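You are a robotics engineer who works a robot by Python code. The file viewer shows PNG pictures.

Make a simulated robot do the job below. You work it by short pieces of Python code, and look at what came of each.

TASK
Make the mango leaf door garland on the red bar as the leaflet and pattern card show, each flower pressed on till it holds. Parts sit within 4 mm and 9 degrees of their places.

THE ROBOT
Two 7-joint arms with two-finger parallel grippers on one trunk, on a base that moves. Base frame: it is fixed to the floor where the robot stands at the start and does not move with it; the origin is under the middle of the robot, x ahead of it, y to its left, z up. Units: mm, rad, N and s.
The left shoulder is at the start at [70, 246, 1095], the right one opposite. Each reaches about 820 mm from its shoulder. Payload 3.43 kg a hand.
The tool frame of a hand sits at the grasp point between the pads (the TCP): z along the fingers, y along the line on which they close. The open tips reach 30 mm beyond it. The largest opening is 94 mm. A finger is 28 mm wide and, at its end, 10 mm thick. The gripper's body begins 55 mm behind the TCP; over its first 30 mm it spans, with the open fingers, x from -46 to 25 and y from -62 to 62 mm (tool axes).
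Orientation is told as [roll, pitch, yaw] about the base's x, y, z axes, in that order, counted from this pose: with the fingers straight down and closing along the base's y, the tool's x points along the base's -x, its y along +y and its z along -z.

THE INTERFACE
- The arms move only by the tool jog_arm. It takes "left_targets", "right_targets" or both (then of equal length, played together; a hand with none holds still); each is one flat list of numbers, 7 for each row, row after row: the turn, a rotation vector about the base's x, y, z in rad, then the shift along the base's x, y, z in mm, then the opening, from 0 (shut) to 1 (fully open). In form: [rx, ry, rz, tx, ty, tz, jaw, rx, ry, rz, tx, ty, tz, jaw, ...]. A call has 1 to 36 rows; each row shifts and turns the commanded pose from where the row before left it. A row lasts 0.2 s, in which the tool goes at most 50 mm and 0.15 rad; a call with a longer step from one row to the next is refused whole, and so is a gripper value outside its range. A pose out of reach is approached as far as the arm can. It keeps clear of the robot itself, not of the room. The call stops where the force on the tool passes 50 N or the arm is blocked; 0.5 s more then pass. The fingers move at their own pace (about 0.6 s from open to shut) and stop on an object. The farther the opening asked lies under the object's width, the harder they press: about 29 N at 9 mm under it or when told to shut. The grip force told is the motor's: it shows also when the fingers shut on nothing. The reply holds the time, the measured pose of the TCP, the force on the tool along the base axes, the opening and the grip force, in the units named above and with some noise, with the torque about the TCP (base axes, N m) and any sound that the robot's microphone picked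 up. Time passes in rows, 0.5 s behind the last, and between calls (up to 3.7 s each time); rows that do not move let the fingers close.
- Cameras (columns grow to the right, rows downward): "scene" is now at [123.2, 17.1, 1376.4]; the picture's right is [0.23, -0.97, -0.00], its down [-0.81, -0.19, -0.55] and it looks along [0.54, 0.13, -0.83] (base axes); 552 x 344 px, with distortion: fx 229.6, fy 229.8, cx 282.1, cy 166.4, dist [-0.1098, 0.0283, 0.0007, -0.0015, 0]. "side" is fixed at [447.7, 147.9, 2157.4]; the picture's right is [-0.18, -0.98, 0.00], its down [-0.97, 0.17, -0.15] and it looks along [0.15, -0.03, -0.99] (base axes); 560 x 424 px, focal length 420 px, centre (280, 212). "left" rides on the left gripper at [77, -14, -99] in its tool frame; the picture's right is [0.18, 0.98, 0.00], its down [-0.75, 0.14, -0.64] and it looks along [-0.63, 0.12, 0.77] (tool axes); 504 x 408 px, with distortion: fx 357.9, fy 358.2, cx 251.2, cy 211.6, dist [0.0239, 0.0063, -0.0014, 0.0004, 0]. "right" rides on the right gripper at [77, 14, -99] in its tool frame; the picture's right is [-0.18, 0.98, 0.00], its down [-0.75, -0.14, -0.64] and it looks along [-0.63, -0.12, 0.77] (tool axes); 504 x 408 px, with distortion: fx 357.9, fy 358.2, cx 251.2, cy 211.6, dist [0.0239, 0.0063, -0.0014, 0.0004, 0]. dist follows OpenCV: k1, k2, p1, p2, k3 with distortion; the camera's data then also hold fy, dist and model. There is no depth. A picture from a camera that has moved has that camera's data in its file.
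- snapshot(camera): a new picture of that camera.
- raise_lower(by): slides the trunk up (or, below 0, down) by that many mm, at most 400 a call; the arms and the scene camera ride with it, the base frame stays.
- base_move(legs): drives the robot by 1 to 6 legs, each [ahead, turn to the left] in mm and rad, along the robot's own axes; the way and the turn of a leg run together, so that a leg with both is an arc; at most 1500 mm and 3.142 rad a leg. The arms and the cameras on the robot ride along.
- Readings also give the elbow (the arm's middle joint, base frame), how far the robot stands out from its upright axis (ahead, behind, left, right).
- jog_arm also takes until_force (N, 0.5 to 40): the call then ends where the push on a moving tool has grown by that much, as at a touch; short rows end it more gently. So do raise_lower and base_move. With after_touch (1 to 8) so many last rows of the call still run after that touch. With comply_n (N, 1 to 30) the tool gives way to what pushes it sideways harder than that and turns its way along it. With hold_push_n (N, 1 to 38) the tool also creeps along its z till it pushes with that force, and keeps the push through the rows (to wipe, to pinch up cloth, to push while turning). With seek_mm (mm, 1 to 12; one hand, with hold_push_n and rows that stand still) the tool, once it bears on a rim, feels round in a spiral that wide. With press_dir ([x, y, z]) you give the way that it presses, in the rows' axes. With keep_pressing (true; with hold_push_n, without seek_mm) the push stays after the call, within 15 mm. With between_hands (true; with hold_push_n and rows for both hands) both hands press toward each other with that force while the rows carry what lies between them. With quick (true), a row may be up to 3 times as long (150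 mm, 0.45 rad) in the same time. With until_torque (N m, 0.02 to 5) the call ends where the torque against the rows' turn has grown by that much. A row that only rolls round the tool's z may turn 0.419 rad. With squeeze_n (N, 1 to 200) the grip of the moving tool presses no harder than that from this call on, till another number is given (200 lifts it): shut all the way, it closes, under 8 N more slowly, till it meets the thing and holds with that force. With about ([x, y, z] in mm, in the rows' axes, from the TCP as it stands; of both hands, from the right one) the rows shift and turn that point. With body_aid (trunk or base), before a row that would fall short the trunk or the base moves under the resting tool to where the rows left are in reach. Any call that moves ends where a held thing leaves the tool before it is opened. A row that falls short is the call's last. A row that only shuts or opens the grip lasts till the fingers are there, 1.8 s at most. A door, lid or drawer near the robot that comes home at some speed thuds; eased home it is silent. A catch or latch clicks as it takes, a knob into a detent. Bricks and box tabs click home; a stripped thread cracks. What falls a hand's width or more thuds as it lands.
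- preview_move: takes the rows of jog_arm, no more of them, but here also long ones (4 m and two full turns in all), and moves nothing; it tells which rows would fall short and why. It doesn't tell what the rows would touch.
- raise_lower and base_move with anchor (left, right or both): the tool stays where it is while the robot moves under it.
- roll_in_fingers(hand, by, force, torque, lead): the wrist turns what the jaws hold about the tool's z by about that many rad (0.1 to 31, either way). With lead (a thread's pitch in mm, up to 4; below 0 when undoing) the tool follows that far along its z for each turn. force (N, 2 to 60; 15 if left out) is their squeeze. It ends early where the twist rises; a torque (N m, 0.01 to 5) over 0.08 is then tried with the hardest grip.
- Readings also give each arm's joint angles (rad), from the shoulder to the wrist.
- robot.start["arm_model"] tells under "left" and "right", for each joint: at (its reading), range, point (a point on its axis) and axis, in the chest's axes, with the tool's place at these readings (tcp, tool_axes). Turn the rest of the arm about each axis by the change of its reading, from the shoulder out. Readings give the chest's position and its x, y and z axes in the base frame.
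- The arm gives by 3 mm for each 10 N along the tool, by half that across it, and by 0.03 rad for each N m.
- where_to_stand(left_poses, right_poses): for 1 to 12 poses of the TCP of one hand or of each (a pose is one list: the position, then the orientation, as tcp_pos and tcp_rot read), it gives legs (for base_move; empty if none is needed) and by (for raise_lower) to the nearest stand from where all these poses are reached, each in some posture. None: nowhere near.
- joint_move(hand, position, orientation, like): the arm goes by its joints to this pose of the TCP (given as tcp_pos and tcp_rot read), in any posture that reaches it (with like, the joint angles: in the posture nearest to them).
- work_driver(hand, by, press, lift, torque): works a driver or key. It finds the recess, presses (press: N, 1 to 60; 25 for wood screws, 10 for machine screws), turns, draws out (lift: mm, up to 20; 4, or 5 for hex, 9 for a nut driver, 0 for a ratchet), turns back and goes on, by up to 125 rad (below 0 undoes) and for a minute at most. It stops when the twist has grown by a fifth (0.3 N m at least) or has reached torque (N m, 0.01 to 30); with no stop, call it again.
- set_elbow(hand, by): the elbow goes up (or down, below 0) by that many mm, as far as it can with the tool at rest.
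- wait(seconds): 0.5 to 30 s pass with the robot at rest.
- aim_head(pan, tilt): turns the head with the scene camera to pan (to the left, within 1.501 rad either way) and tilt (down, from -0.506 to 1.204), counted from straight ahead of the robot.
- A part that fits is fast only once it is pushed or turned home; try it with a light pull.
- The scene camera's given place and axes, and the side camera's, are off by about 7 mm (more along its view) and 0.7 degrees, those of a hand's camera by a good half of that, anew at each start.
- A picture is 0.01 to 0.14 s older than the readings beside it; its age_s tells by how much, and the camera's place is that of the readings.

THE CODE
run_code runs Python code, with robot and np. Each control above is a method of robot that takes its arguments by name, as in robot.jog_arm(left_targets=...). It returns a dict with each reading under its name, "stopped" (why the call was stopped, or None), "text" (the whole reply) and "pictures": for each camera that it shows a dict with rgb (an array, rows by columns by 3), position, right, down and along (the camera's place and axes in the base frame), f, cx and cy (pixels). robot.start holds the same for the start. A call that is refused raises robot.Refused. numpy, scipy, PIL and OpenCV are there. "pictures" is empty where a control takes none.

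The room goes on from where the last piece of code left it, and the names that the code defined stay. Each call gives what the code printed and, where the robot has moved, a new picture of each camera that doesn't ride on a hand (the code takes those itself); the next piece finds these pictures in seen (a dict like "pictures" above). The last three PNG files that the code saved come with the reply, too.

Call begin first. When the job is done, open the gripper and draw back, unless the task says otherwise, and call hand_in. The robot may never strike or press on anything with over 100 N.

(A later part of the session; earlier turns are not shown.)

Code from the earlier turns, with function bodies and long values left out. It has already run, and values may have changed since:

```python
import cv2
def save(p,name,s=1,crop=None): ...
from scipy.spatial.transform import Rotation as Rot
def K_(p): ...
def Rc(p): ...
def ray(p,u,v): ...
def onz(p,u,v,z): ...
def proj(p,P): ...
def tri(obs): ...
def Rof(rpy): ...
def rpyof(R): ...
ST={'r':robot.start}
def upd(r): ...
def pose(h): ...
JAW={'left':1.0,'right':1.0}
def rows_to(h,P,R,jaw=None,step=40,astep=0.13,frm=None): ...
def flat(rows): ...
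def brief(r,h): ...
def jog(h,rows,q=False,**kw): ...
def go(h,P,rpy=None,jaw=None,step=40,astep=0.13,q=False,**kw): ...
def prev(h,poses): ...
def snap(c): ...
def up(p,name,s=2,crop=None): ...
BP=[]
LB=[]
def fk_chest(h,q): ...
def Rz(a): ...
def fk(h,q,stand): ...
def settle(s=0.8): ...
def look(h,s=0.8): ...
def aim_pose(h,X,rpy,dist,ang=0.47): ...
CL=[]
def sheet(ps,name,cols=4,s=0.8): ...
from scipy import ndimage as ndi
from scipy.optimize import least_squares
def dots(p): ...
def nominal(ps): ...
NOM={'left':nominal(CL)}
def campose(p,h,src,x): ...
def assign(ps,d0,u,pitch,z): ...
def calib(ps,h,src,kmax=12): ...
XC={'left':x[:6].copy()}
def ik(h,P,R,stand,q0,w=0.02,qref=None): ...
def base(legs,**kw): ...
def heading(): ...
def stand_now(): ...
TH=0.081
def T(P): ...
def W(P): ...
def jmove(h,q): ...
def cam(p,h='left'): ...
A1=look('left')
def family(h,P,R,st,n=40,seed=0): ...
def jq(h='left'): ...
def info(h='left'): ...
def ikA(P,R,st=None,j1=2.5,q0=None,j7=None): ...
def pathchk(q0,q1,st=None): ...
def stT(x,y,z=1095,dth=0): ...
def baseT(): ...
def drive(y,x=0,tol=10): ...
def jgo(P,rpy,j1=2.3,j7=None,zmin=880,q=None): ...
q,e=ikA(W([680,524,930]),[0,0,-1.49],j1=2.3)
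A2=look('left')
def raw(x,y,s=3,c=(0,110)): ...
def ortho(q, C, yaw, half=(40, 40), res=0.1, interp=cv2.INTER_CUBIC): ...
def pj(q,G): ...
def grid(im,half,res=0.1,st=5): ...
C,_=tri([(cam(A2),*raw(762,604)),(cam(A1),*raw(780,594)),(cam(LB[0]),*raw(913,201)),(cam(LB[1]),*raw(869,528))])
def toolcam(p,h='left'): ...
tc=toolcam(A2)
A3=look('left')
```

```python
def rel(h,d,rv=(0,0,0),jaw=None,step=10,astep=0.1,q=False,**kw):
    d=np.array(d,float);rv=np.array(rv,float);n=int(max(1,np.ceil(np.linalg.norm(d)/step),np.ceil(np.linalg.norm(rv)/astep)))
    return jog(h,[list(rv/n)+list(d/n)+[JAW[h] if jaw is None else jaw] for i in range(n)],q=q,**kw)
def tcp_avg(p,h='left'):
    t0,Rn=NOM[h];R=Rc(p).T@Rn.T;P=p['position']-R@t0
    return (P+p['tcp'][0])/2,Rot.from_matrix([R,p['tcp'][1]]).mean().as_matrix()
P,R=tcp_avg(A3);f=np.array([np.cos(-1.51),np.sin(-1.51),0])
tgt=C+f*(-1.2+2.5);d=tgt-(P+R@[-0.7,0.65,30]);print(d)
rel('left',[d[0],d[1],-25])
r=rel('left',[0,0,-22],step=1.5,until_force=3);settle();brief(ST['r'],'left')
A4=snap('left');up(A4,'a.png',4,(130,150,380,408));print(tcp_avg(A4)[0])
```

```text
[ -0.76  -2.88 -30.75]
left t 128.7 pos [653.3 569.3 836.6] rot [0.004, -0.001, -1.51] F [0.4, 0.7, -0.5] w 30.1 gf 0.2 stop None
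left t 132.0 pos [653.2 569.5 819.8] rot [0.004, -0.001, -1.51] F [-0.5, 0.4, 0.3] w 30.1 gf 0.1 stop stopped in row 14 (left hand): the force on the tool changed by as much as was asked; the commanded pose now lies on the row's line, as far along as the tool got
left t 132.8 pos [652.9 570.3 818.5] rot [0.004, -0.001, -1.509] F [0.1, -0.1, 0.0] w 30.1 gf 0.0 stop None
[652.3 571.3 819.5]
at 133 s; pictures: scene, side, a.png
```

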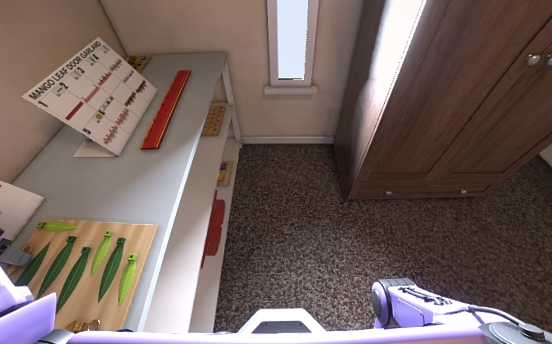

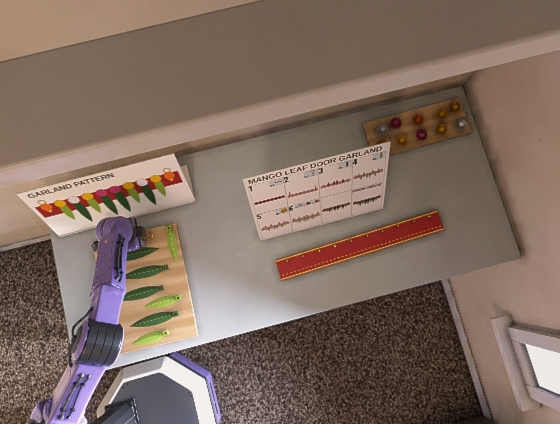

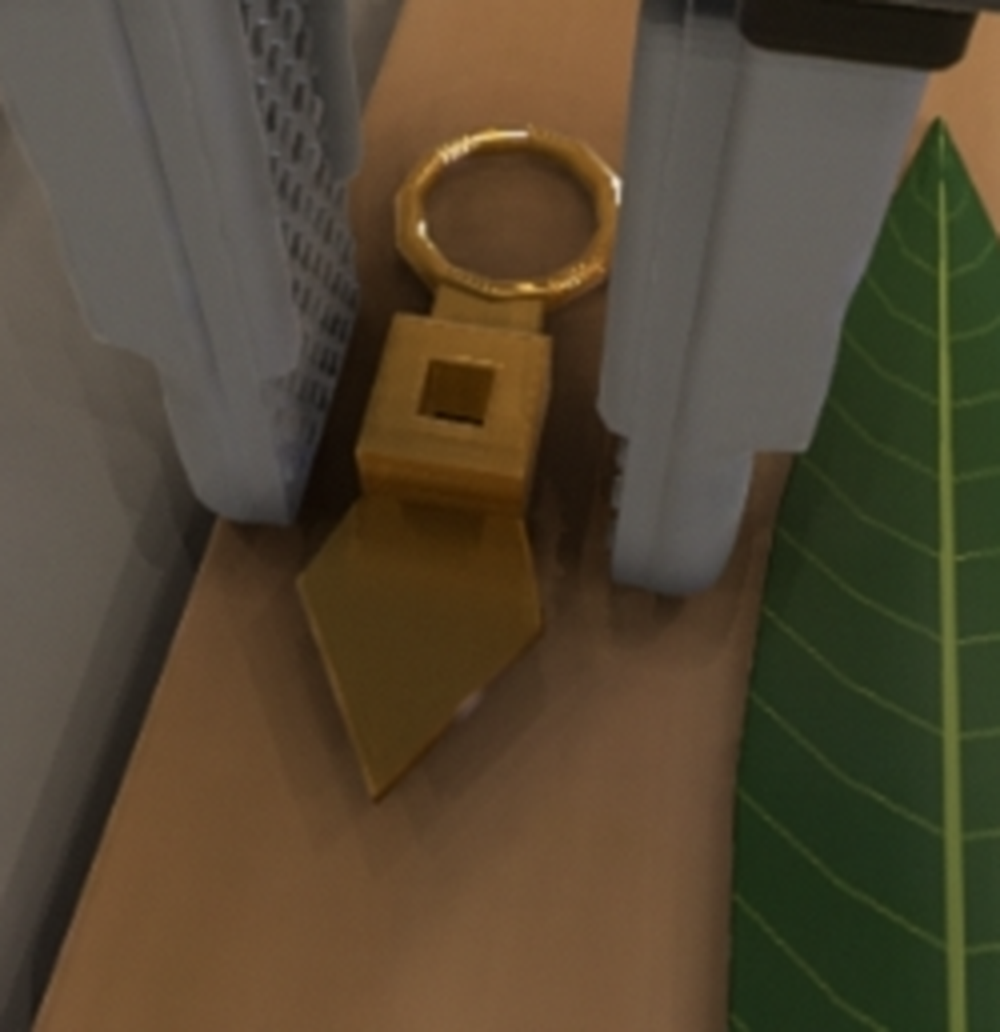

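```python
Fl=np.diag([-1.,1,-1])  # "level tool" frame: x forward (away from camera), y left, z up
def lcam(p):
    q=toolcam(p);q['position']=Fl@q['position']
    for k in('right','down','along'): q[k]=Fl@q[k]
    return q
def sq_edges(s,n=9,m=0.8):
    t=np.linspace(-m,m,n)*s/2;E=[]
    for nx,ny in[(1,0),(0,1),(-1,0),(0,-1)]:
        E.append((np.stack([nx*s/2-ny*t,ny*s/2+nx*t,0*t],1),np.array([nx,ny,0.])))
    return E
def samp(im,uv): return np.stack([ndi.map_coordinates(im[...,c],[uv[...,1],uv[...,0]],order=1,mode='nearest') for c in range(3)],-1)
def prep(q):
    if 'lg' not in q: q['lg']=ndi.gaussian_filter(np.sqrt(q['rgb'].astype(float)),(0.5,0.5,0))
    return q['lg']
def edge_score(q,Es,C,yaw,e=0.45,per=False):
    im=prep(q);R=Rz(yaw);s=[]
    for pts,n in Es:
        G=pts@R.T+C;N=R@n;d=(samp(im,pj(q,G+e*N))-samp(im,pj(q,G-e*N))).mean(0);s.append(np.sqrt(np.linalg.norm(d)+0.05))
    return s if per else sum(s)
BLK=sq_edges(16)+sq_edges(7.2,5,0.7)
from scipy.optimize import minimize
def fit_block(q,C,yaw,rng=4,dyaw=(0,),Es=None,freez=False):
    Es=Es or BLK;C=np.array(C,float);best=[]
    im=prep(q);g=np.arange(-rng,rng+.01,0.4);D=np.stack(np.meshgrid(g,g,[0.]),-1).reshape(-1,3)
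    for dy in dyaw:
        R=Rz(yaw+dy);S=0
        for pts,n in Es:
            G=(pts@R.T+C)[None]+D[:,None];N=R@n;d=(samp(im,pj(q,G+.5*N))-samp(im,pj(q,G-.5*N))).mean(1);S=S+np.sqrt(np.linalg.norm(d,axis=1)+.05)
        i=S.argmax();best.append((S[i],D[i],dy))
    _,d,dy=max(best,key=lambda b:b[0]);C=C+d;yaw+=dy
    v=(C-q['position']);v=v/v[2]
    fn=lambda x:-edge_score(q,Es,C+[x[0],x[1],0]+(v*x[3] if freez else 0),yaw+x[2]/10)
    n=4 if freez else 3
    s=minimize(fn,np.zeros(n),method='Nelder-Mead',options=dict(initial_simplex=np.vstack([np.zeros(n),np.diag([.3,.3,.2,2][:n])]),xatol=0.01,fatol=1e-4))
    x=s.x;return C+[x[0],x[1],0]+(v*x[3] if freez else 0),yaw+x[2]/10,-s.fun
def show_block(q,C,yaw,half=(30,24),res=0.08):
    im=ortho(q,C,yaw,half,res).copy()
    for s in(16,7.2):
        for a in(-1,1):
            for b in(-1,1):
                cv2.drawMarker(im,(int(round((half[1]-b*s/2)/res)),int(round((half[0]-a*s/2)/res))),(0,255,255),cv2.MARKER_CROSS,14,1)
    return im
q=lcam(A4);Cb,yb,sc=fit_block(q,[-3,2,-19.5],0,5);print(Cb,yb,sc,fit_block(q,Cb,yb,0.4,freez=True))
ims=[show_block(q,Cb,yb)]
for p in(A2,A3,A4):
    o=fit_block(cam(p),C,-1.51);print(o,fit_block(cam(p),o[0],o[1],0.4,freez=True))
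    if p is not A4: ims.append(show_block(cam(p),*o[:2]))
save(np.hstack(ims),'a.png')
```

```text
[ -1.46   2.22 -19.5 ] -0.023806786855332267 14.486534354607754 (array([ -1.28,   2.27, -19.8 ]), np.float64(-0.029495137985971007), np.float64(14.48981352178754))
(array([653.41, 572.26, 800.73]), np.float64(-1.5052021614819167), np.float64(18.374701244238484)) (array([653.88, 570.4 , 796.16]), np.float64(-1.5013464212587562), np.float64(18.69660288484925))
(array([653.92, 573.29, 800.73]), np.float64(-1.508634364202339), np.float64(17.232470283586547)) (array([655.09, 568.83, 790.7 ]), np.float64(-1.5166777459724403), np.float64(18.043796109076638))
(array([654.34, 573.34, 800.73]), np.float64(-1.532721946764091), np.float64(14.465938469234763)) (array([654.56, 572.72, 799.71]), np.float64(-1.5382732364924303), np.float64(14.489040881715512))
at 133 s; pictures: a.png
```

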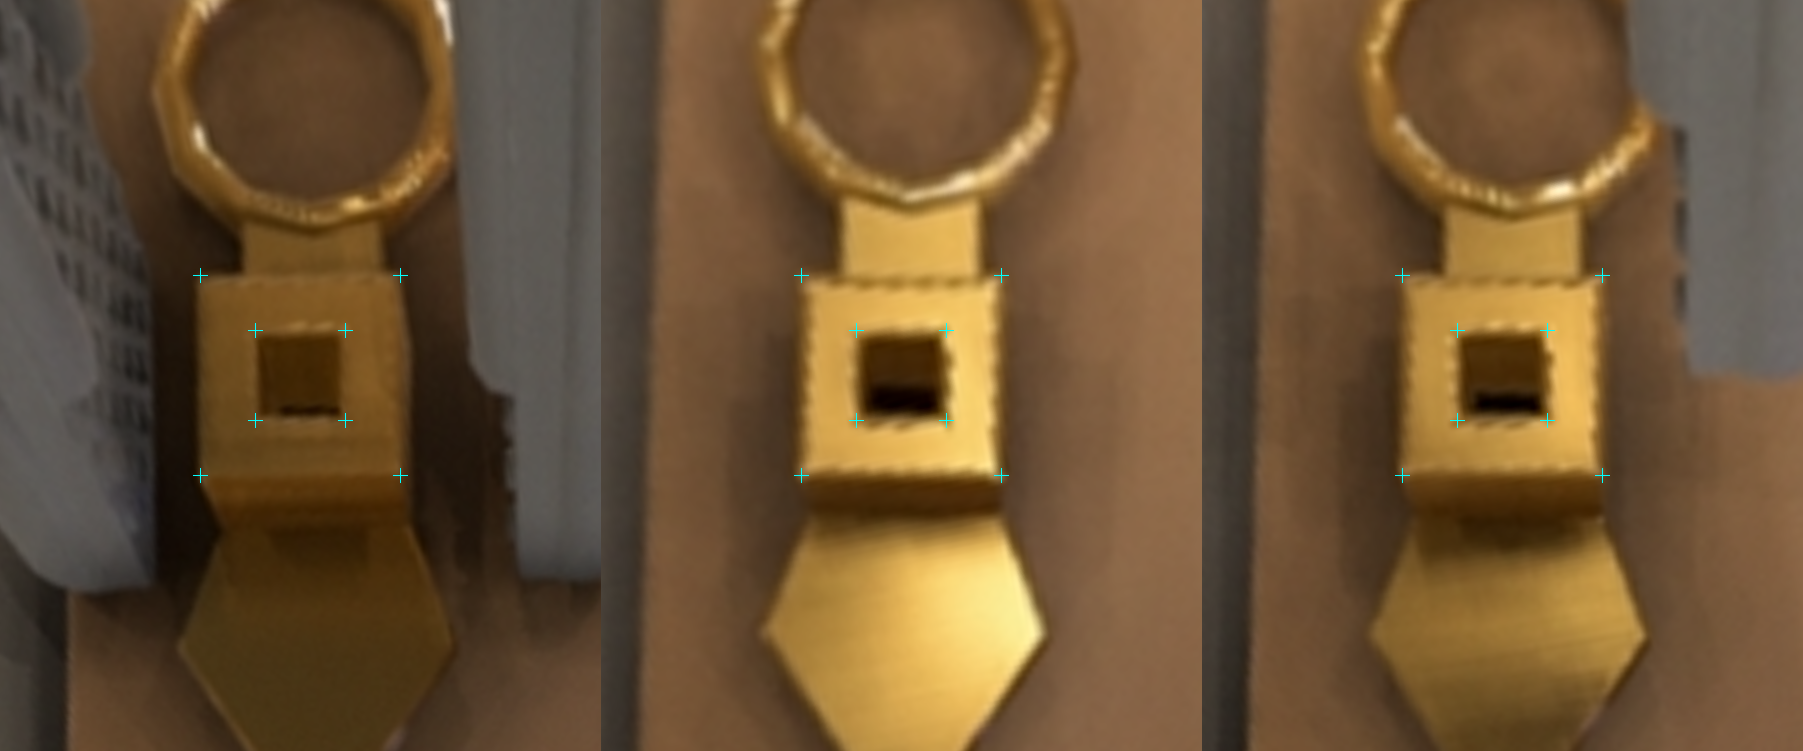

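```python
def lrel(d,**kw):
    R=pose('left')[1]@Fl;yaw=np.arctan2(R[1,0],R[0,0]);return rel('left',Rz(yaw)@np.array(d,float),**kw)
rel('left',[0,0,3]);lrel([1.2,1.6,0]);A5=look('left');print(tcp_avg(A5)[0]);print(fit_block(lcam(A5),[-3,0.6,-23],0,2))
r=jog('left',[[0,0,0,0,0,0,0]],squeeze_n=20);A6=look('left');brief(ST['r'],'left');print(fit_block(lcam(A6),[-3,0.6,-23],0,2))
rel('left',[0,0,40],step=8);A7=look('left');brief(ST['r'],'left');o=fit_block(lcam(A7),[-3,0.6,-23],0,2);print(o)
save(np.hstack([show_block(lcam(p),o[0],0) for p in(A5,A6,A7)]),'a.png');up(A7,'b.png',4,(130,150,380,408))
```

```text
left t 133.5 pos [653.5 572.5 822.6] rot [0.004, -0.001, -1.509] F [0.0, -0.2, 0.8] w 30.1 gf 0.1 stop None
left t 134.0 pos [655.4 568.9 821.7] rot [0.004, -0.001, -1.51] F [0.2, 0.4, -0.4] w 30.1 gf 0.1 stop None
[654.71 569.8  822.1 ]
(array([ -1.79,  -0.54, -23.  ]), np.float64(-0.004930330651665227), np.float64(14.033532406087058))
left t 136.0 pos [654.6 570.3 823. ] rot [0.004, 0.001, -1.51] F [0.0, -0.5, 0.1] w 15.5 gf 17.8 stop None
left t 136.8 pos [655.  570.3 823. ] rot [0.004, 0.001, -1.509] F [-1.3, 0.7, 1.0] w 15.5 gf 17.1 stop None
(array([ -4.08,   1.  , -23.  ]), np.float64(-0.003952069262769355), np.float64(12.144897047825369))
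left t 138.3 pos [654.3 566.7 861.5] rot [0.004, -0.001, -1.51] F [0.1, 0.6, 0.0] w 15.4 gf 17.9 stop None
left t 139.1 pos [654.4 566.5 861.3] rot [0.004, -0.001, -1.51] F [-0.2, 0.1, -0.4] w 15.4 gf 18.2 stop None
(array([ -4.27,   0.95, -23.  ]), np.float64(0.012212242714765098), np.float64(10.676597811017144))
at 139 s; pictures: scene, side, a.png, b.png
```

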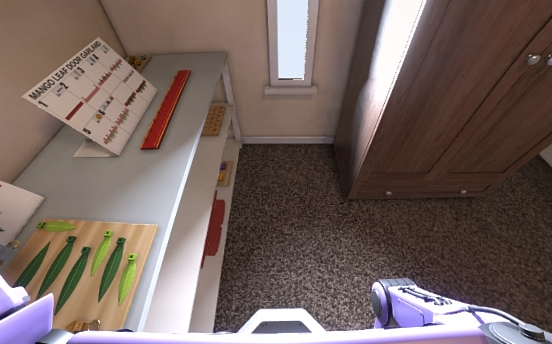

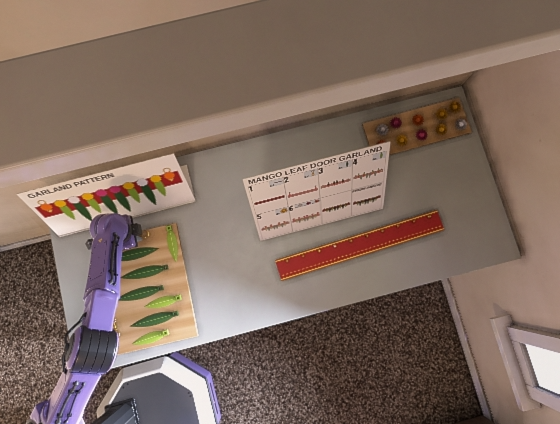

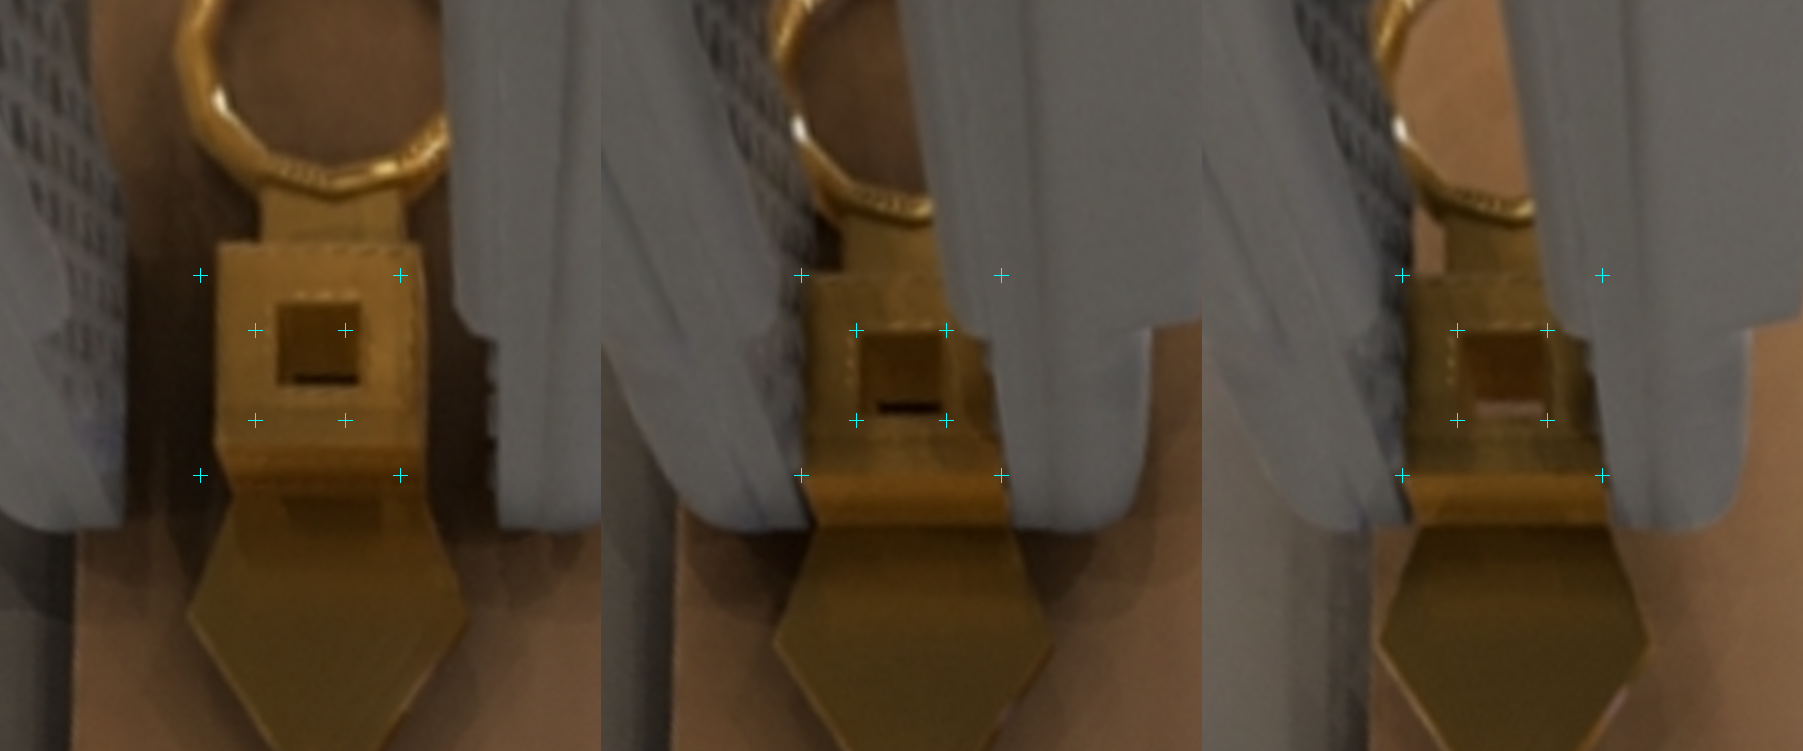

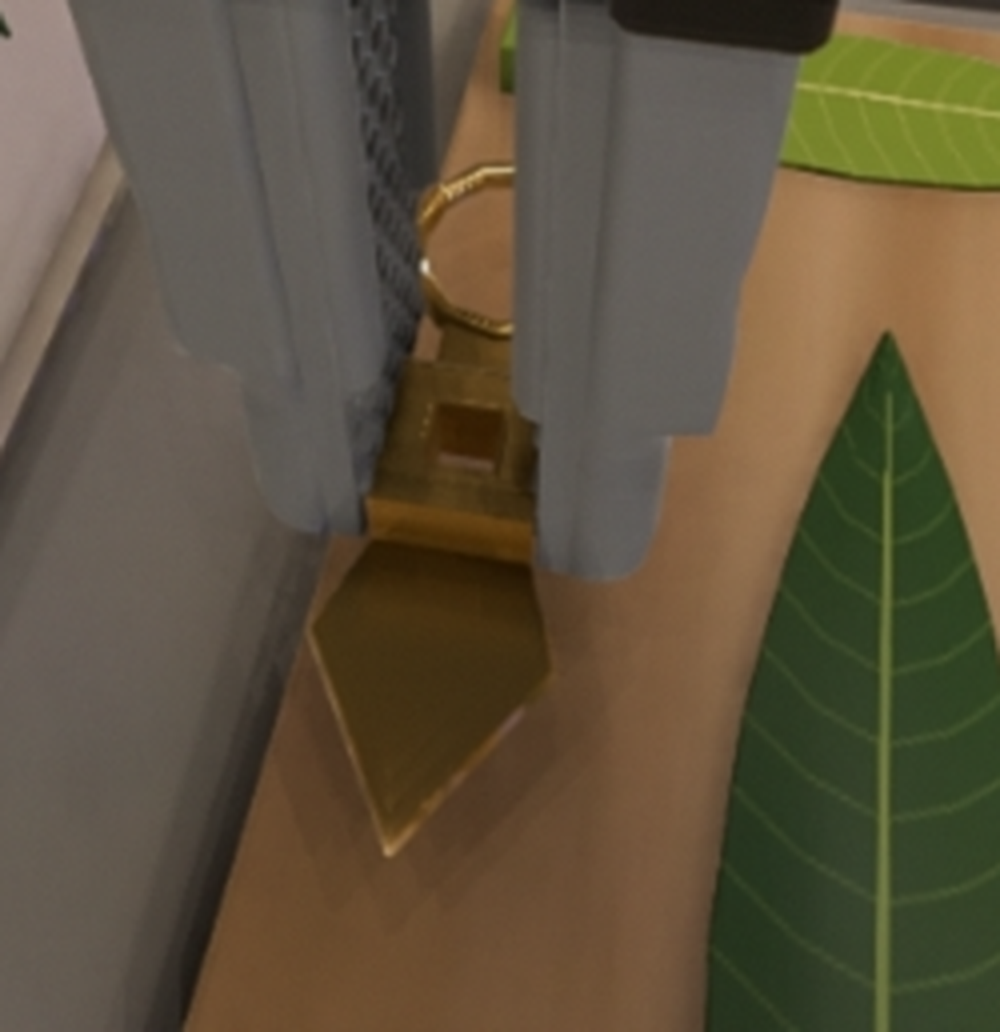

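```python
BAR=dict(o=np.array([449.6,134.2,794.2]),a=0.112,pitch=13.42)
def Bw(P): return BAR['o']+np.asarray(P,float)@Rz(BAR['a']).T      # bar frame: x to far side, y to left, origin dot 0
def Bi(P): return (np.asarray(P,float)-BAR['o'])@Rz(BAR['a'])
DOTY={}
def doty(k): return DOTY.get(k,-BAR['pitch']*k)
def refine(p,verbose=False,sig=(3,3,1.5),maxr=None):
    q=cam(p)
    if 'dots' not in p: p['dots']=dots(p)
    if len(p['dots'])==0: q['obs']=[];return q
    B=np.array([Bi(onz(q,u,v,BAR['o'][2])) for u,v,_ in p['dots']]);k=np.round(-B[:,1]/BAR['pitch']).astype(int)
    ok=(np.abs(B[:,0])<5)&(np.abs(-B[:,1]/BAR['pitch']-k)<0.36)&(k>=0)&(k<=39)
    uv=p['dots'][ok,:2];k=k[ok];G=Bw([[0,doty(i),0] for i in k]) if len(k) else np.zeros((0,3))
    def res(x): return np.r_[((pj(q,G-x)-uv)/0.25).ravel(),x/np.array(sig)]
    s=least_squares(res,np.zeros(3),loss='soft_l1');q['position']=q['position']+s.x;q['shift']=s.x;q['obs']=list(zip(k,uv));q['rms']=np.sqrt(np.mean((pj(q,G)-uv)**2)) if len(k) else 9
    if verbose: print('n',len(k),'shift',s.x,'rms',round(q['rms'],2))
    return q
CQ=[refine(p,True) for p in CL]
pk=Bi([492.12,113.98,812.03]);print(pk)
def crop(q,G,h=14,s=10):
    u,v=pj(q,G);M=np.array([[-1/s,0,u+h],[0,-1/s,v+h]]);return cv2.warpAffine(np.ascontiguousarray(q['rgb']),M,(2*h*s,2*h*s),flags=cv2.INTER_CUBIC|cv2.WARP_INVERSE_MAP),(u,v,h,s)
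def cpt(meta,uv): u,v,h,s=meta;return (int(round((u+h-uv[0])*s)),int(round((v+h-uv[1])*s)))
def draw_peg(q,x,y,H=18,hs=10,a=6,d=4.8,h=20,s=8):
    im,m=crop(q,Bw([x,y,9]),h,s)
    for z in(0,hs):
        for i,j in[(1,1),(1,-1),(-1,-1),(-1,1)]: cv2.circle(im,cpt(m,pj(q,Bw([x+i*a/2,y+j*a/2,z]))),2,(0,255,255) if z else (0,255,0),-1)
    for t in np.arange(0,6.28,0.52): cv2.circle(im,cpt(m,pj(q,Bw([x+d/2*np.cos(t),y+d/2*np.sin(t),H]))),1,(0,0,255),-1)
    return im
sheet([draw_peg(CQ[i],pk[0],pk[1]) for i in(0,2,3,6,7,8,9,10,11,12)],'a.png',5,1)
```

```text
n 10 shift [-0.    0.41 -0.98] rms 0.27
n 13 shift [-0.52 -0.09 -0.18] rms 0.24
n 9 shift [ 0.07 -1.04  0.03] rms 0.18
n 8 shift [-0.51  0.7   0.29] rms 0.1
n 9 shift [ 0.04 -0.52 -0.21] rms 0.12
n 12 shift [ 0.11 -0.03 -0.29] rms 0.16
n 11 shift [-0.26  0.77 -0.13] rms 0.1
n 10 shift [ 0.77 -0.32  0.72] rms 0.28
n 16 shift [ 1.09 -0.83 -1.16] rms 0.23
n 12 shift [ 0.38 -0.25 -0.3 ] rms 0.16
n 10 shift [-0.21 -0.49 -0.47] rms 0.09
n 12 shift [ 0.39  0.82 -0.22] rms 0.15
n 13 shift [-0.14 -0.72  0.09] rms 0.13
[ 39.99 -24.85  17.83]
at 139 s; pictures: a.png
```

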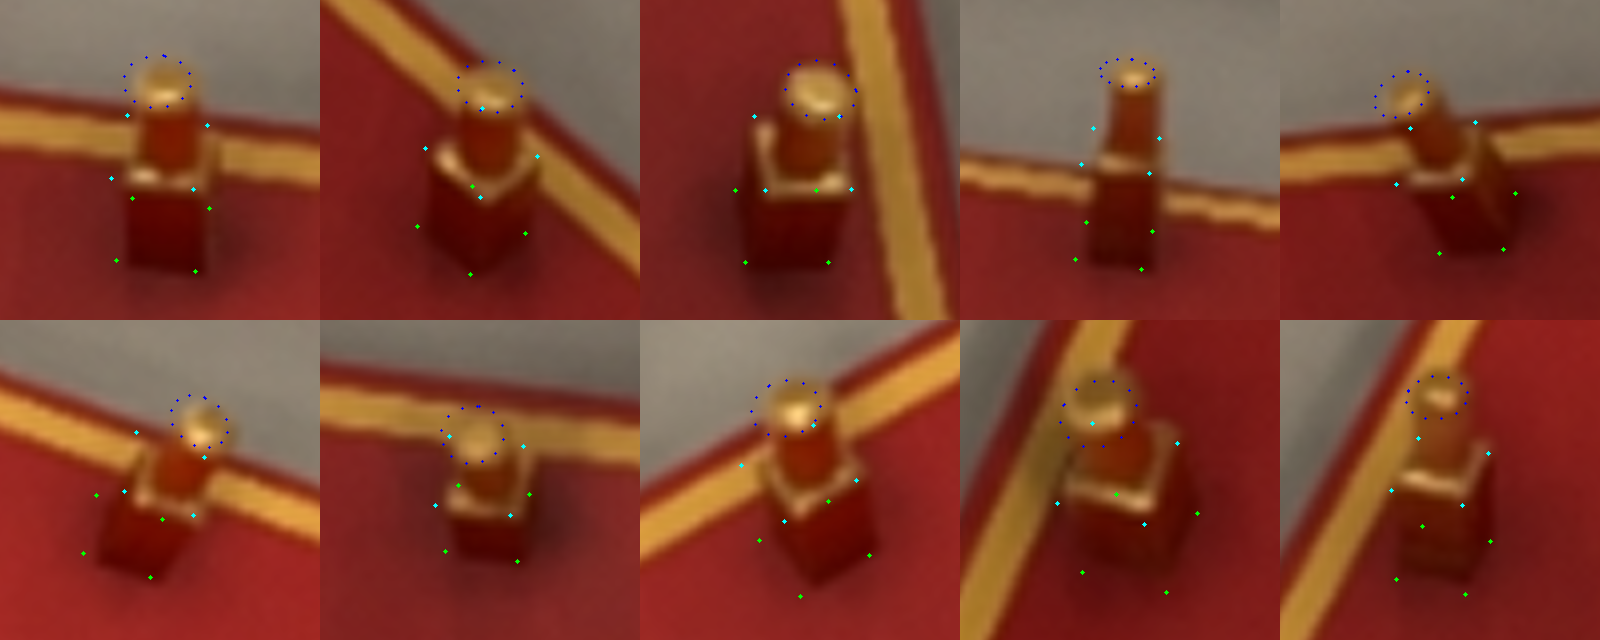

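```python
idx=(0,2,3,6,7,8,9,10,11,12)
pk_uv=[(168,85),(172,88),(180,90),(177,76),(132,96),(207,108),(162,118),(160,87),(142,85),(160,74)]
obs=[]
for i,(x_,y_) in zip(idx,pk_uv):
    u,v=pj(CQ[i],Bw([pk[0],pk[1],9]));obs.append((CQ[i],u+20-x_/8,v+20-y_/8))
Xp,e=tri(obs);pk1=Bi(Xp);print(pk1,e)
sheet([draw_peg(CQ[i],pk1[0],pk1[1],H=pk1[2],hs=10.5) for i in idx]+[draw_peg(CQ[i],pk1[0],pk1[1]-4*13.42,H=pk1[2],hs=10.5) for i in idx],'a.png',5,1)
```

```text
[ 39.82 -25.54  17.96] [0.1, 0.4, 0.6, 0.3, 0.3, 0.2, 0.1, 0.4, 0.2, 0.2]
at 139 s; pictures: a.png
```

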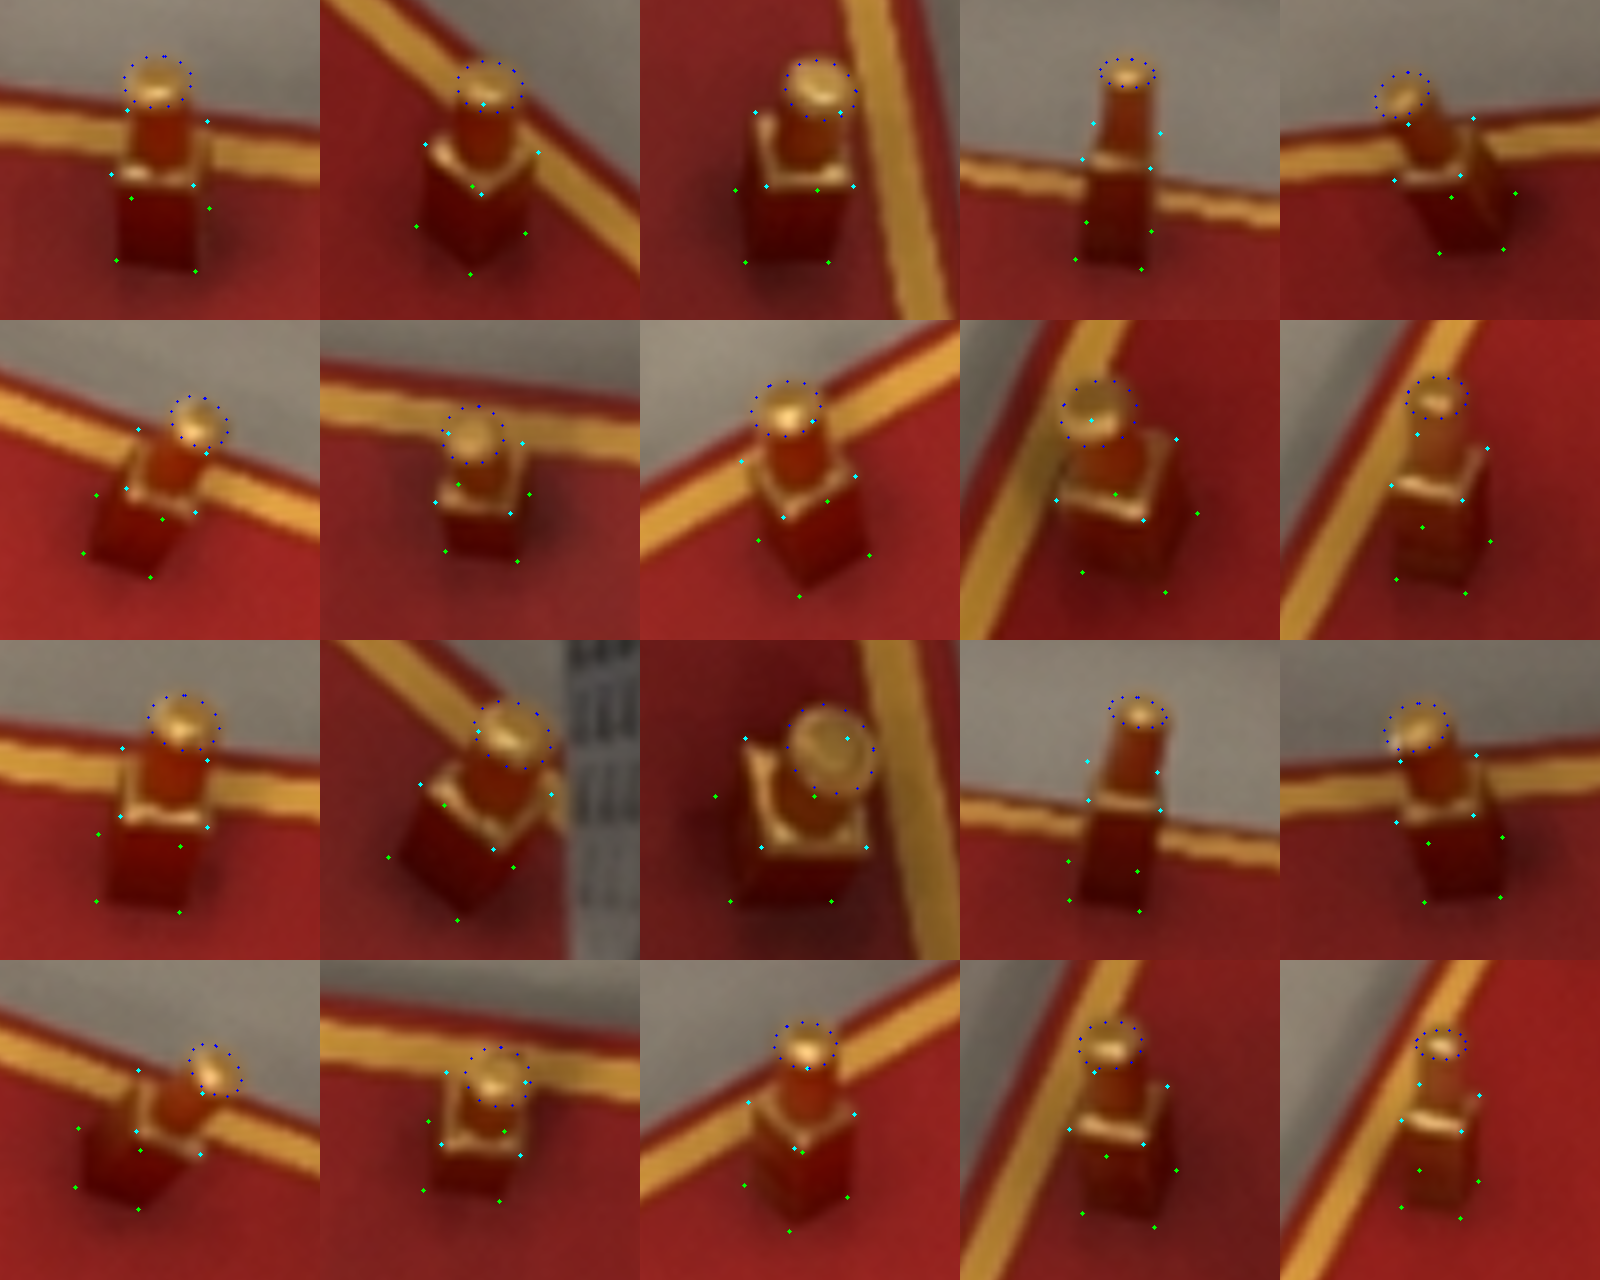

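```python
BAR['pitch']=550/41
def PEG(k): return np.array([39.95,-25.45-54*(k-1),0.])
import inspect
def refine(p,verbose=False,sig=(3,3,1.5)):
    q=cam(p)
    if 'dots' not in p: p['dots']=dots(p)
    q['obs']=[];q['shift']=np.zeros(3);q['rms']=9
    if len(p['dots'])==0: return q
    B=np.array([Bi(onz(q,u,v,BAR['o'][2])) for u,v,_ in p['dots']]);k=np.round(-B[:,1]/BAR['pitch']).astype(int)
    ok=(np.abs(B[:,0])<6)&(np.abs(-B[:,1]/BAR['pitch']-k)<0.4)&(k>=0)&(k<=40)
    if ok.sum()==0: return q
    uv=p['dots'][ok,:2];k=k[ok];G=Bw([[0,doty(i),0] for i in k])
    def res(x): return np.r_[((pj(q,G-x)-uv)/0.25).ravel(),x/np.array(sig)]
    s=least_squares(res,np.zeros(3),loss='soft_l1');q['position']=q['position']+s.x;q['shift']=s.x;q['obs']=list(zip(k,uv));q['rms']=np.sqrt(np.mean((pj(q,G)-uv)**2))
    if verbose: print('dots',sorted(k.tolist()),'shift',s.x,'rms',round(q['rms'],2))
    return q
def held_world(q,Hl):
    # Hl: point in the level tool frame -> world, by the (refined) camera q
    tc=toolcam(q);Pc=Rc(tc)@(Fl@np.array(Hl,float)-tc['position']);return q['position']+Rc(q).T@Pc
def tool_rot(q): return Rc(q).T@Rc(toolcam(q))
rel('left',[0,0,70],step=20)
pk=T(Bw(PEG(1)));by=baseT()[1]
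jgo(W([pk[0],by-330,930]),[0,0,BAR['a']])
drive(pk[1]+330);
P=Bw(PEG(1)+[4.2,-1,0]);go('left',[P[0],P[1],870],[0,0,BAR['a']],step=20);info()
B1=look('left');q=refine(B1,True);o=fit_block(lcam(B1),[-4.2,0.9,-23],0,1.2);print(o,Bi(held_world(q,o[0]))-PEG(1));up(B1,'a.png',3,(0,110,504,408))
```

```text
left t 140.4 pos [654.7 568.1 932.3] rot [0.002, -0.001, -1.51] F [-0.7, -0.2, 0.7] w 15.4 gf 17.3 stop None
left t 142.6 pos [460.5 507.7 929.7] rot [-0.003, 0.0, 0.114] F [-0.2, 0.4, -0.1] w 15.4 gf 18.1 stop None
   q [ 2.34 -0.22 -1.06  2.1   1.3  -1.18  0.42] elbow T [ 211.12  509.49 1285.2 ] tcp T [500.07 468.78 929.7 ]
drive -> [-0.379, 401.949, -0.004] stop None
left t 147.1 pos [496.1 112.7 869.7] rot [0.0, 0.001, 0.111] F [0.3, -0.5, -0.8] w 15.4 gf 18.0 stop None
   q [ 2.24 -0.12 -0.98  2.08  1.38 -1.04  0.29] elbow T [ 236.99   95.34 1257.9 ] tcp T [503.59  72.19 869.7 ]
dots [0] shift [ 0.21 -0.56 -0.03] rms 0.0
(array([ -4.34,   1.43, -23.  ]), np.float64(-0.00041633626435161883), np.float64(10.69520739253594)) [ 0.35  0.57 52.88]
at 148 s; pictures: scene, side, a.png
```

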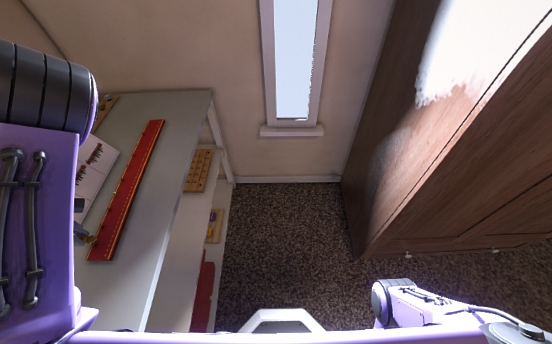

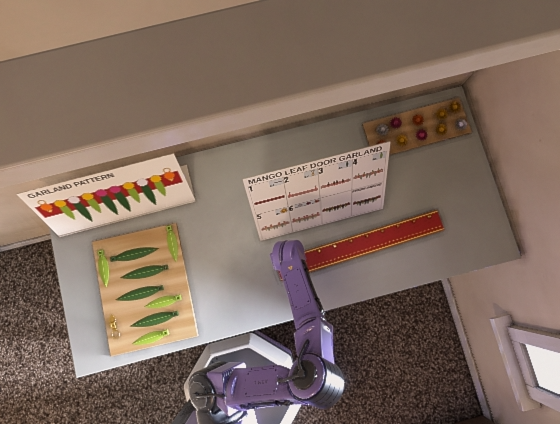

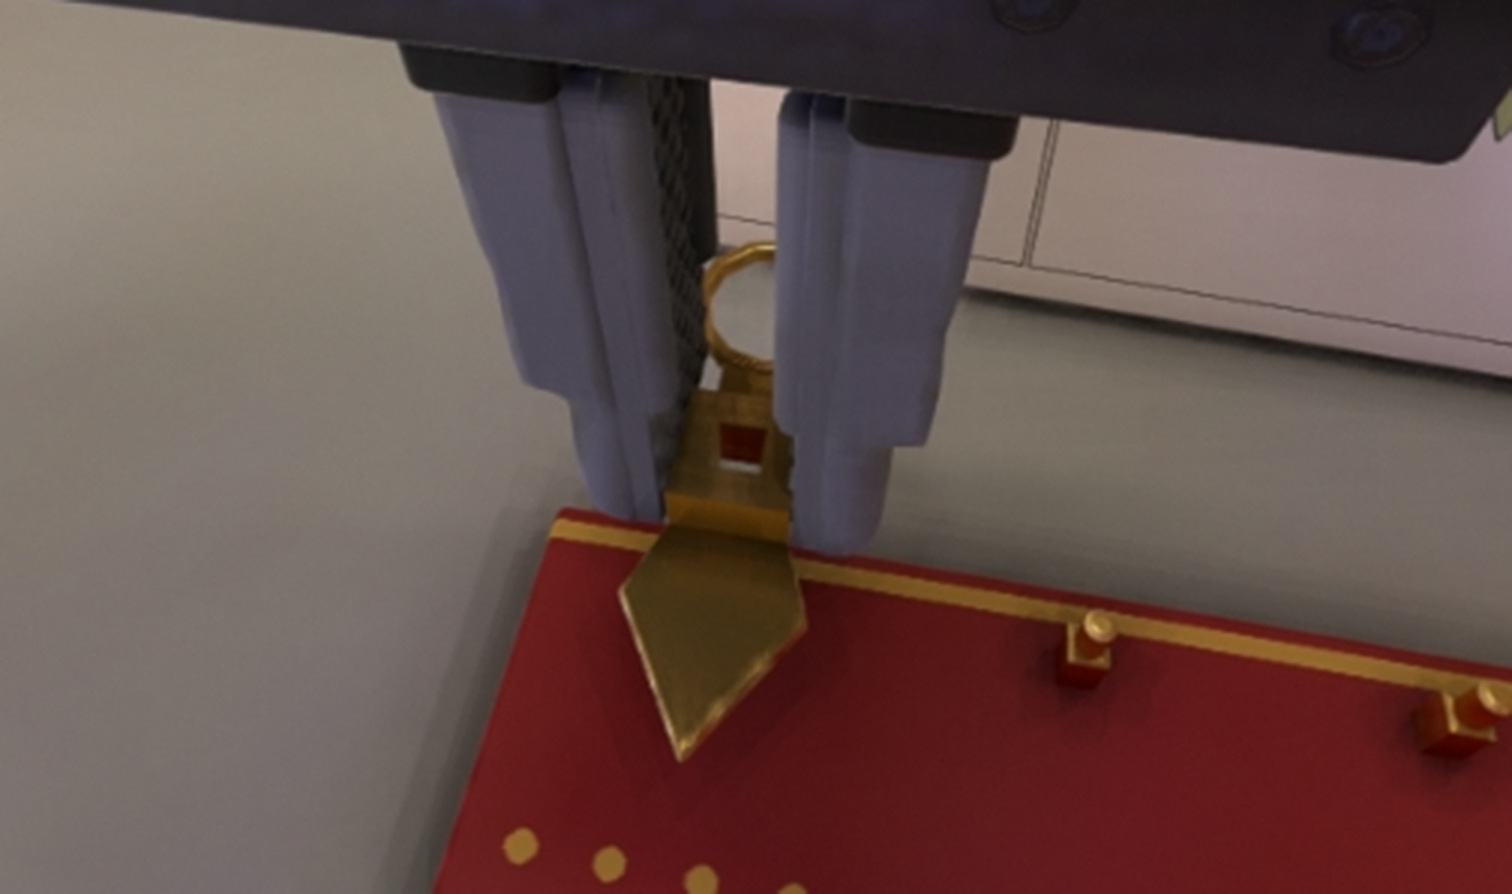

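```python
HELD=np.array([-4.25,1.1,-23.])
def where(k,Hl=None,verbose=True,s=0.8):
    p=look('left',s);q=refine(p,verbose);Hl=HELD if Hl is None else Hl
    e=Bi(held_world(q,Hl))-PEG(k);R=Rz(-BAR['a'])@tool_rot(q);rp=rpyof(R)
    if verbose: print('   off',e,'rpy',np.round(rp,3).tolist(),'tcp',p['tcp'][0],'F',ST['r']['left_force'])
    return e,rp,p,q
def brel(d,**kw): return rel('left',Rz(BAR['a'])@np.array(d,float),**kw)
brel([-0.3,-0.4,-21],step=7);e,rp,p,q=where(1)
for i in range(4):
    brel([-e[0],-e[1],0],q=True);e,rp,p,q=where(1)
e,rp,p,q=where(1,s=2)
up(p,'a.png',3,(0,110,504,408));save(np.hstack([draw_peg(q,*PEG(k)[:2],hs=10.5,a=5.7) for k in(2,3)]),'b.png')
```

```text
left t 149.0 pos [496.7 111.8 848.9] rot [0.0, 0.001, 0.111] F [0.4, -0.4, -0.1] w 15.4 gf 17.9 stop None
dots [0, 1, 2] shift [-0.21 -1.01 -0.52] rms 0.12
   off [-0.19 -0.73 31.7 ] rpy [0.001, 0.0, -0.0] tcp [496.7 112.  849. ] F [-0.2, 0.4, -0.8]
dots [0, 1, 2] shift [ 0.58 -0.79 -0.25] rms 0.12
   off [ 0.    0.23 31.2 ] rpy [0.0, 0.002, -0.0] tcp [496.1 113.4 848.2] F [0.5, 0.8, 0.1]
dots [0, 1, 2] shift [ 0.58 -0.75 -0.29] rms 0.11
   off [ 0.    0.22 31.22] rpy [0.0, 0.002, -0.0] tcp [496.1 113.3 848.3] F [-0.1, -0.4, -0.4]
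dots [0, 1, 2] shift [ 0.72 -0.59 -0.79] rms 0.12
   off [-0.02  0.02 32.21] rpy [0.001, -0.0, -0.001] tcp [495.9 113.3 849.5] F [-0.7, 0.0, -0.7]
dots [0, 1, 2] shift [ 0.68 -0.61 -0.84] rms 0.12
   off [-0.01  0.05 32.16] rpy [0.001, -0.0, -0.001] tcp [495.9 113.4 849.5] F [-0.1, 0.2, -0.2]
dots [0, 1, 2] shift [ 0.68 -0.56 -0.85] rms 0.12
   off [-0.    0.05 32.14] rpy [0.001, -0.0, -0.001] tcp [495.9 113.3 849.5] F [0.2, 0.0, -0.6]
at 156 s; pictures: scene, side, a.png, b.png
```

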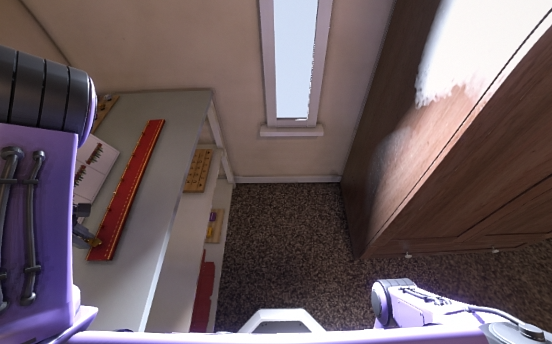

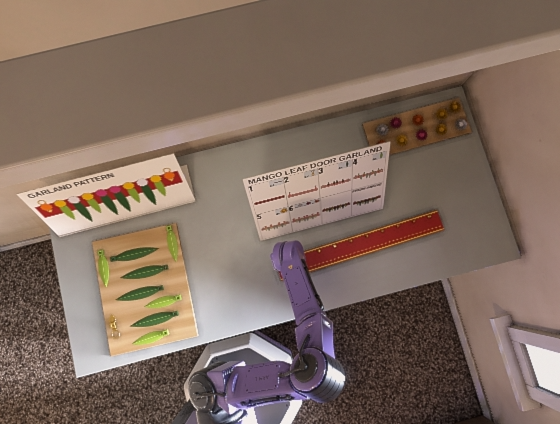

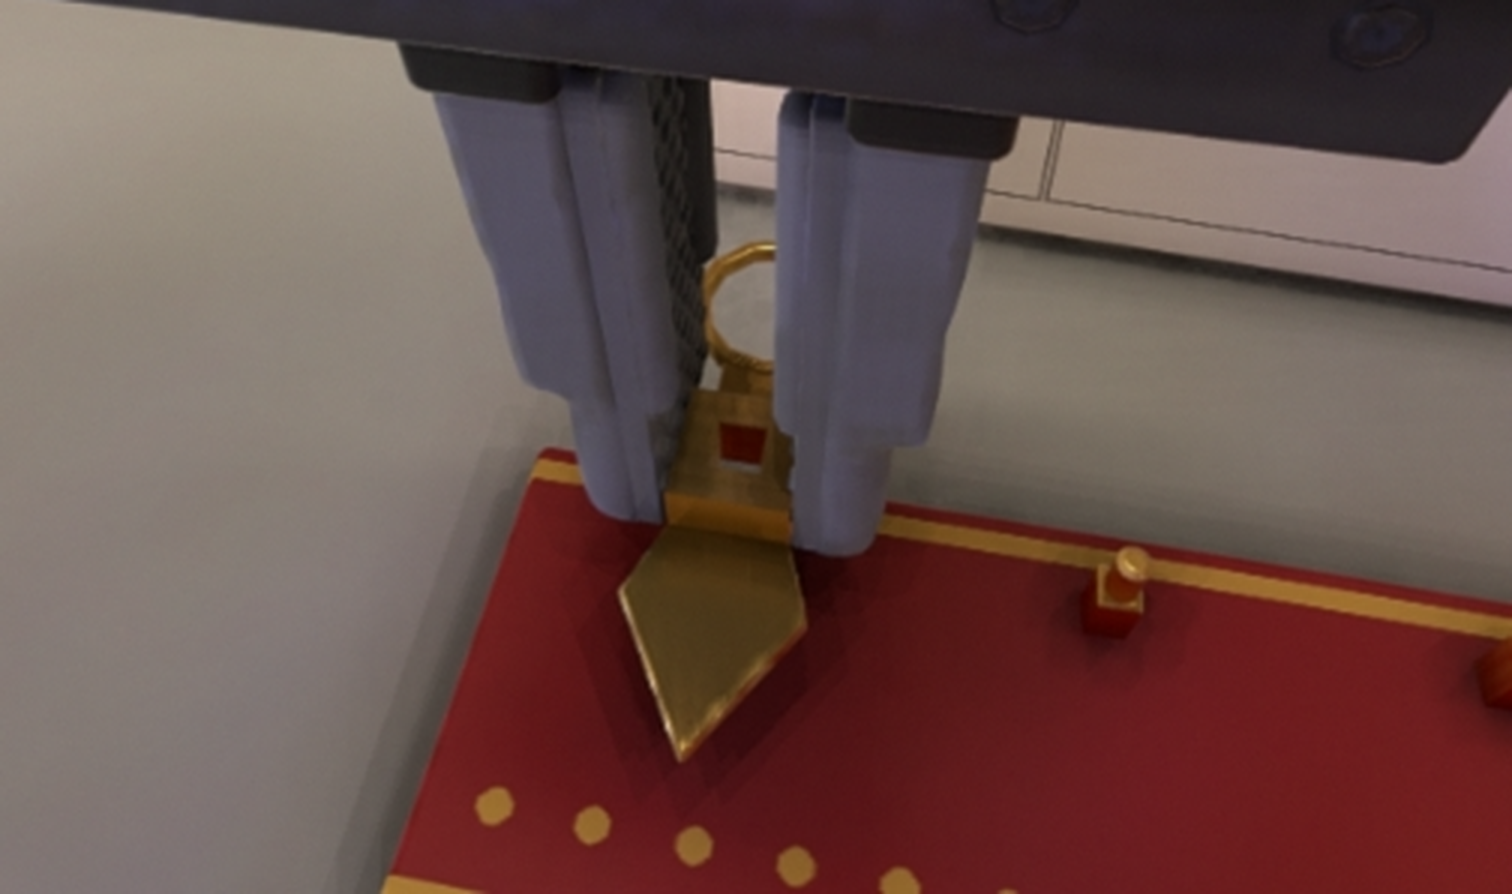

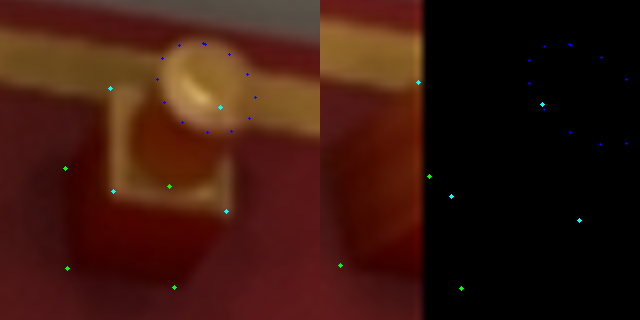

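```python
def dots(p):
    a=p['rgb'].astype(float);R,G,B=a[...,0],a[...,1],a[...,2]
    red=(R>1.8*G)&(R>1.5*B)&(R>25)
    yel=(G>0.52*R)&(B<0.72*G)&(R>1.05*G)&(R>45)
    lab,n=ndi.label(yel);out=[]
    for i,sl in enumerate(ndi.find_objects(lab)):
        m=lab[sl]==i+1;A=m.sum()
        if A<8 or A>300: continue
        h,w=m.shape
        if max(h,w)>2.0*min(h,w) or A<0.55*h*w: continue
        y0,y1,x0,x1=sl[0].start-3,sl[0].stop+3,sl[1].start-3,sl[1].stop+3
        if y0<0 or x0<0 or y1>a.shape[0] or x1>a.shape[1]: continue
        M=lab[y0:y1,x0:x1]==i+1;d2=ndi.binary_dilation(M,iterations=2);ring=ndi.binary_dilation(M,iterations=3)&~d2
        if red[y0:y1,x0:x1][ring].mean()<0.93: continue
        g=G[y0:y1,x0:x1];bg=np.median(g[ring]);fg=np.percentile(g[M],60);w=np.clip(((g-bg)/(fg-bg)-0.1)/0.8,0,1)*d2
        yy,xx=np.mgrid[y0:y1,x0:x1];out.append(((w*xx).sum()/w.sum(),(w*yy).sum()/w.sum(),w.sum()))
    return np.array(out).reshape(-1,3)
e,rp,p,q=where(1)
r=brel([0,0,-9],step=1,until_force=3);e,rp,p1,q1=where(1)
if not r['stopped']:
    r=brel([0,0,-15],step=1,until_force=3);e,rp,p,q=where(1)
up(p,'a.png',4,(130,150,380,408));print(fit_block(lcam(p),HELD,0,1.2))
```

```text
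dots [0, 1, 2, 3] shift [ 0.64 -0.62 -0.74] rms 0.11
   off [-0.05  0.04 32.25] rpy [0.001, -0.0, -0.001] tcp [495.9 113.4 849.5] F [0.1, 0.3, 0.1]
left t 159.9 pos [495.9 112.3 840.7] rot [0.001, 0.001, 0.111] F [-0.3, 0.4, -0.4] w 15.4 gf 17.9 stop None
dots [0, 1, 2, 3] shift [ 0.7  -1.15 -0.43] rms 0.12
   off [-0.2  -0.85 22.92] rpy [0.005, 0.0, -0.001] tcp [495.9 112.2 840.6] F [0.0, 2.8, 0.3]
left t 162.7 pos [497.2 112.7 837.6] rot [0.001, 0.001, 0.112] F [0.7, 1.1, 0.8] w 15.4 gf 17.7 stop stopped in row 7 (left hand): the force on the tool changed by as much as was asked; the commanded pose now lies on the row's line, as far along as the tool got
dots [0, 1, 2, 3, 4] shift [ 0.  -1.1 -0.3] rms 0.14
   off [-0.14 -0.72 19.38] rpy [0.002, 0.001, -0.001] tcp [497.2 112.7 837.5] F [0.3, 0.2, 0.0]
(array([ -4.12,   1.58, -23.  ]), np.float64(0.02566700533903582), np.float64(10.249299197328597))
at 163 s; pictures: scene, side, a.png
```

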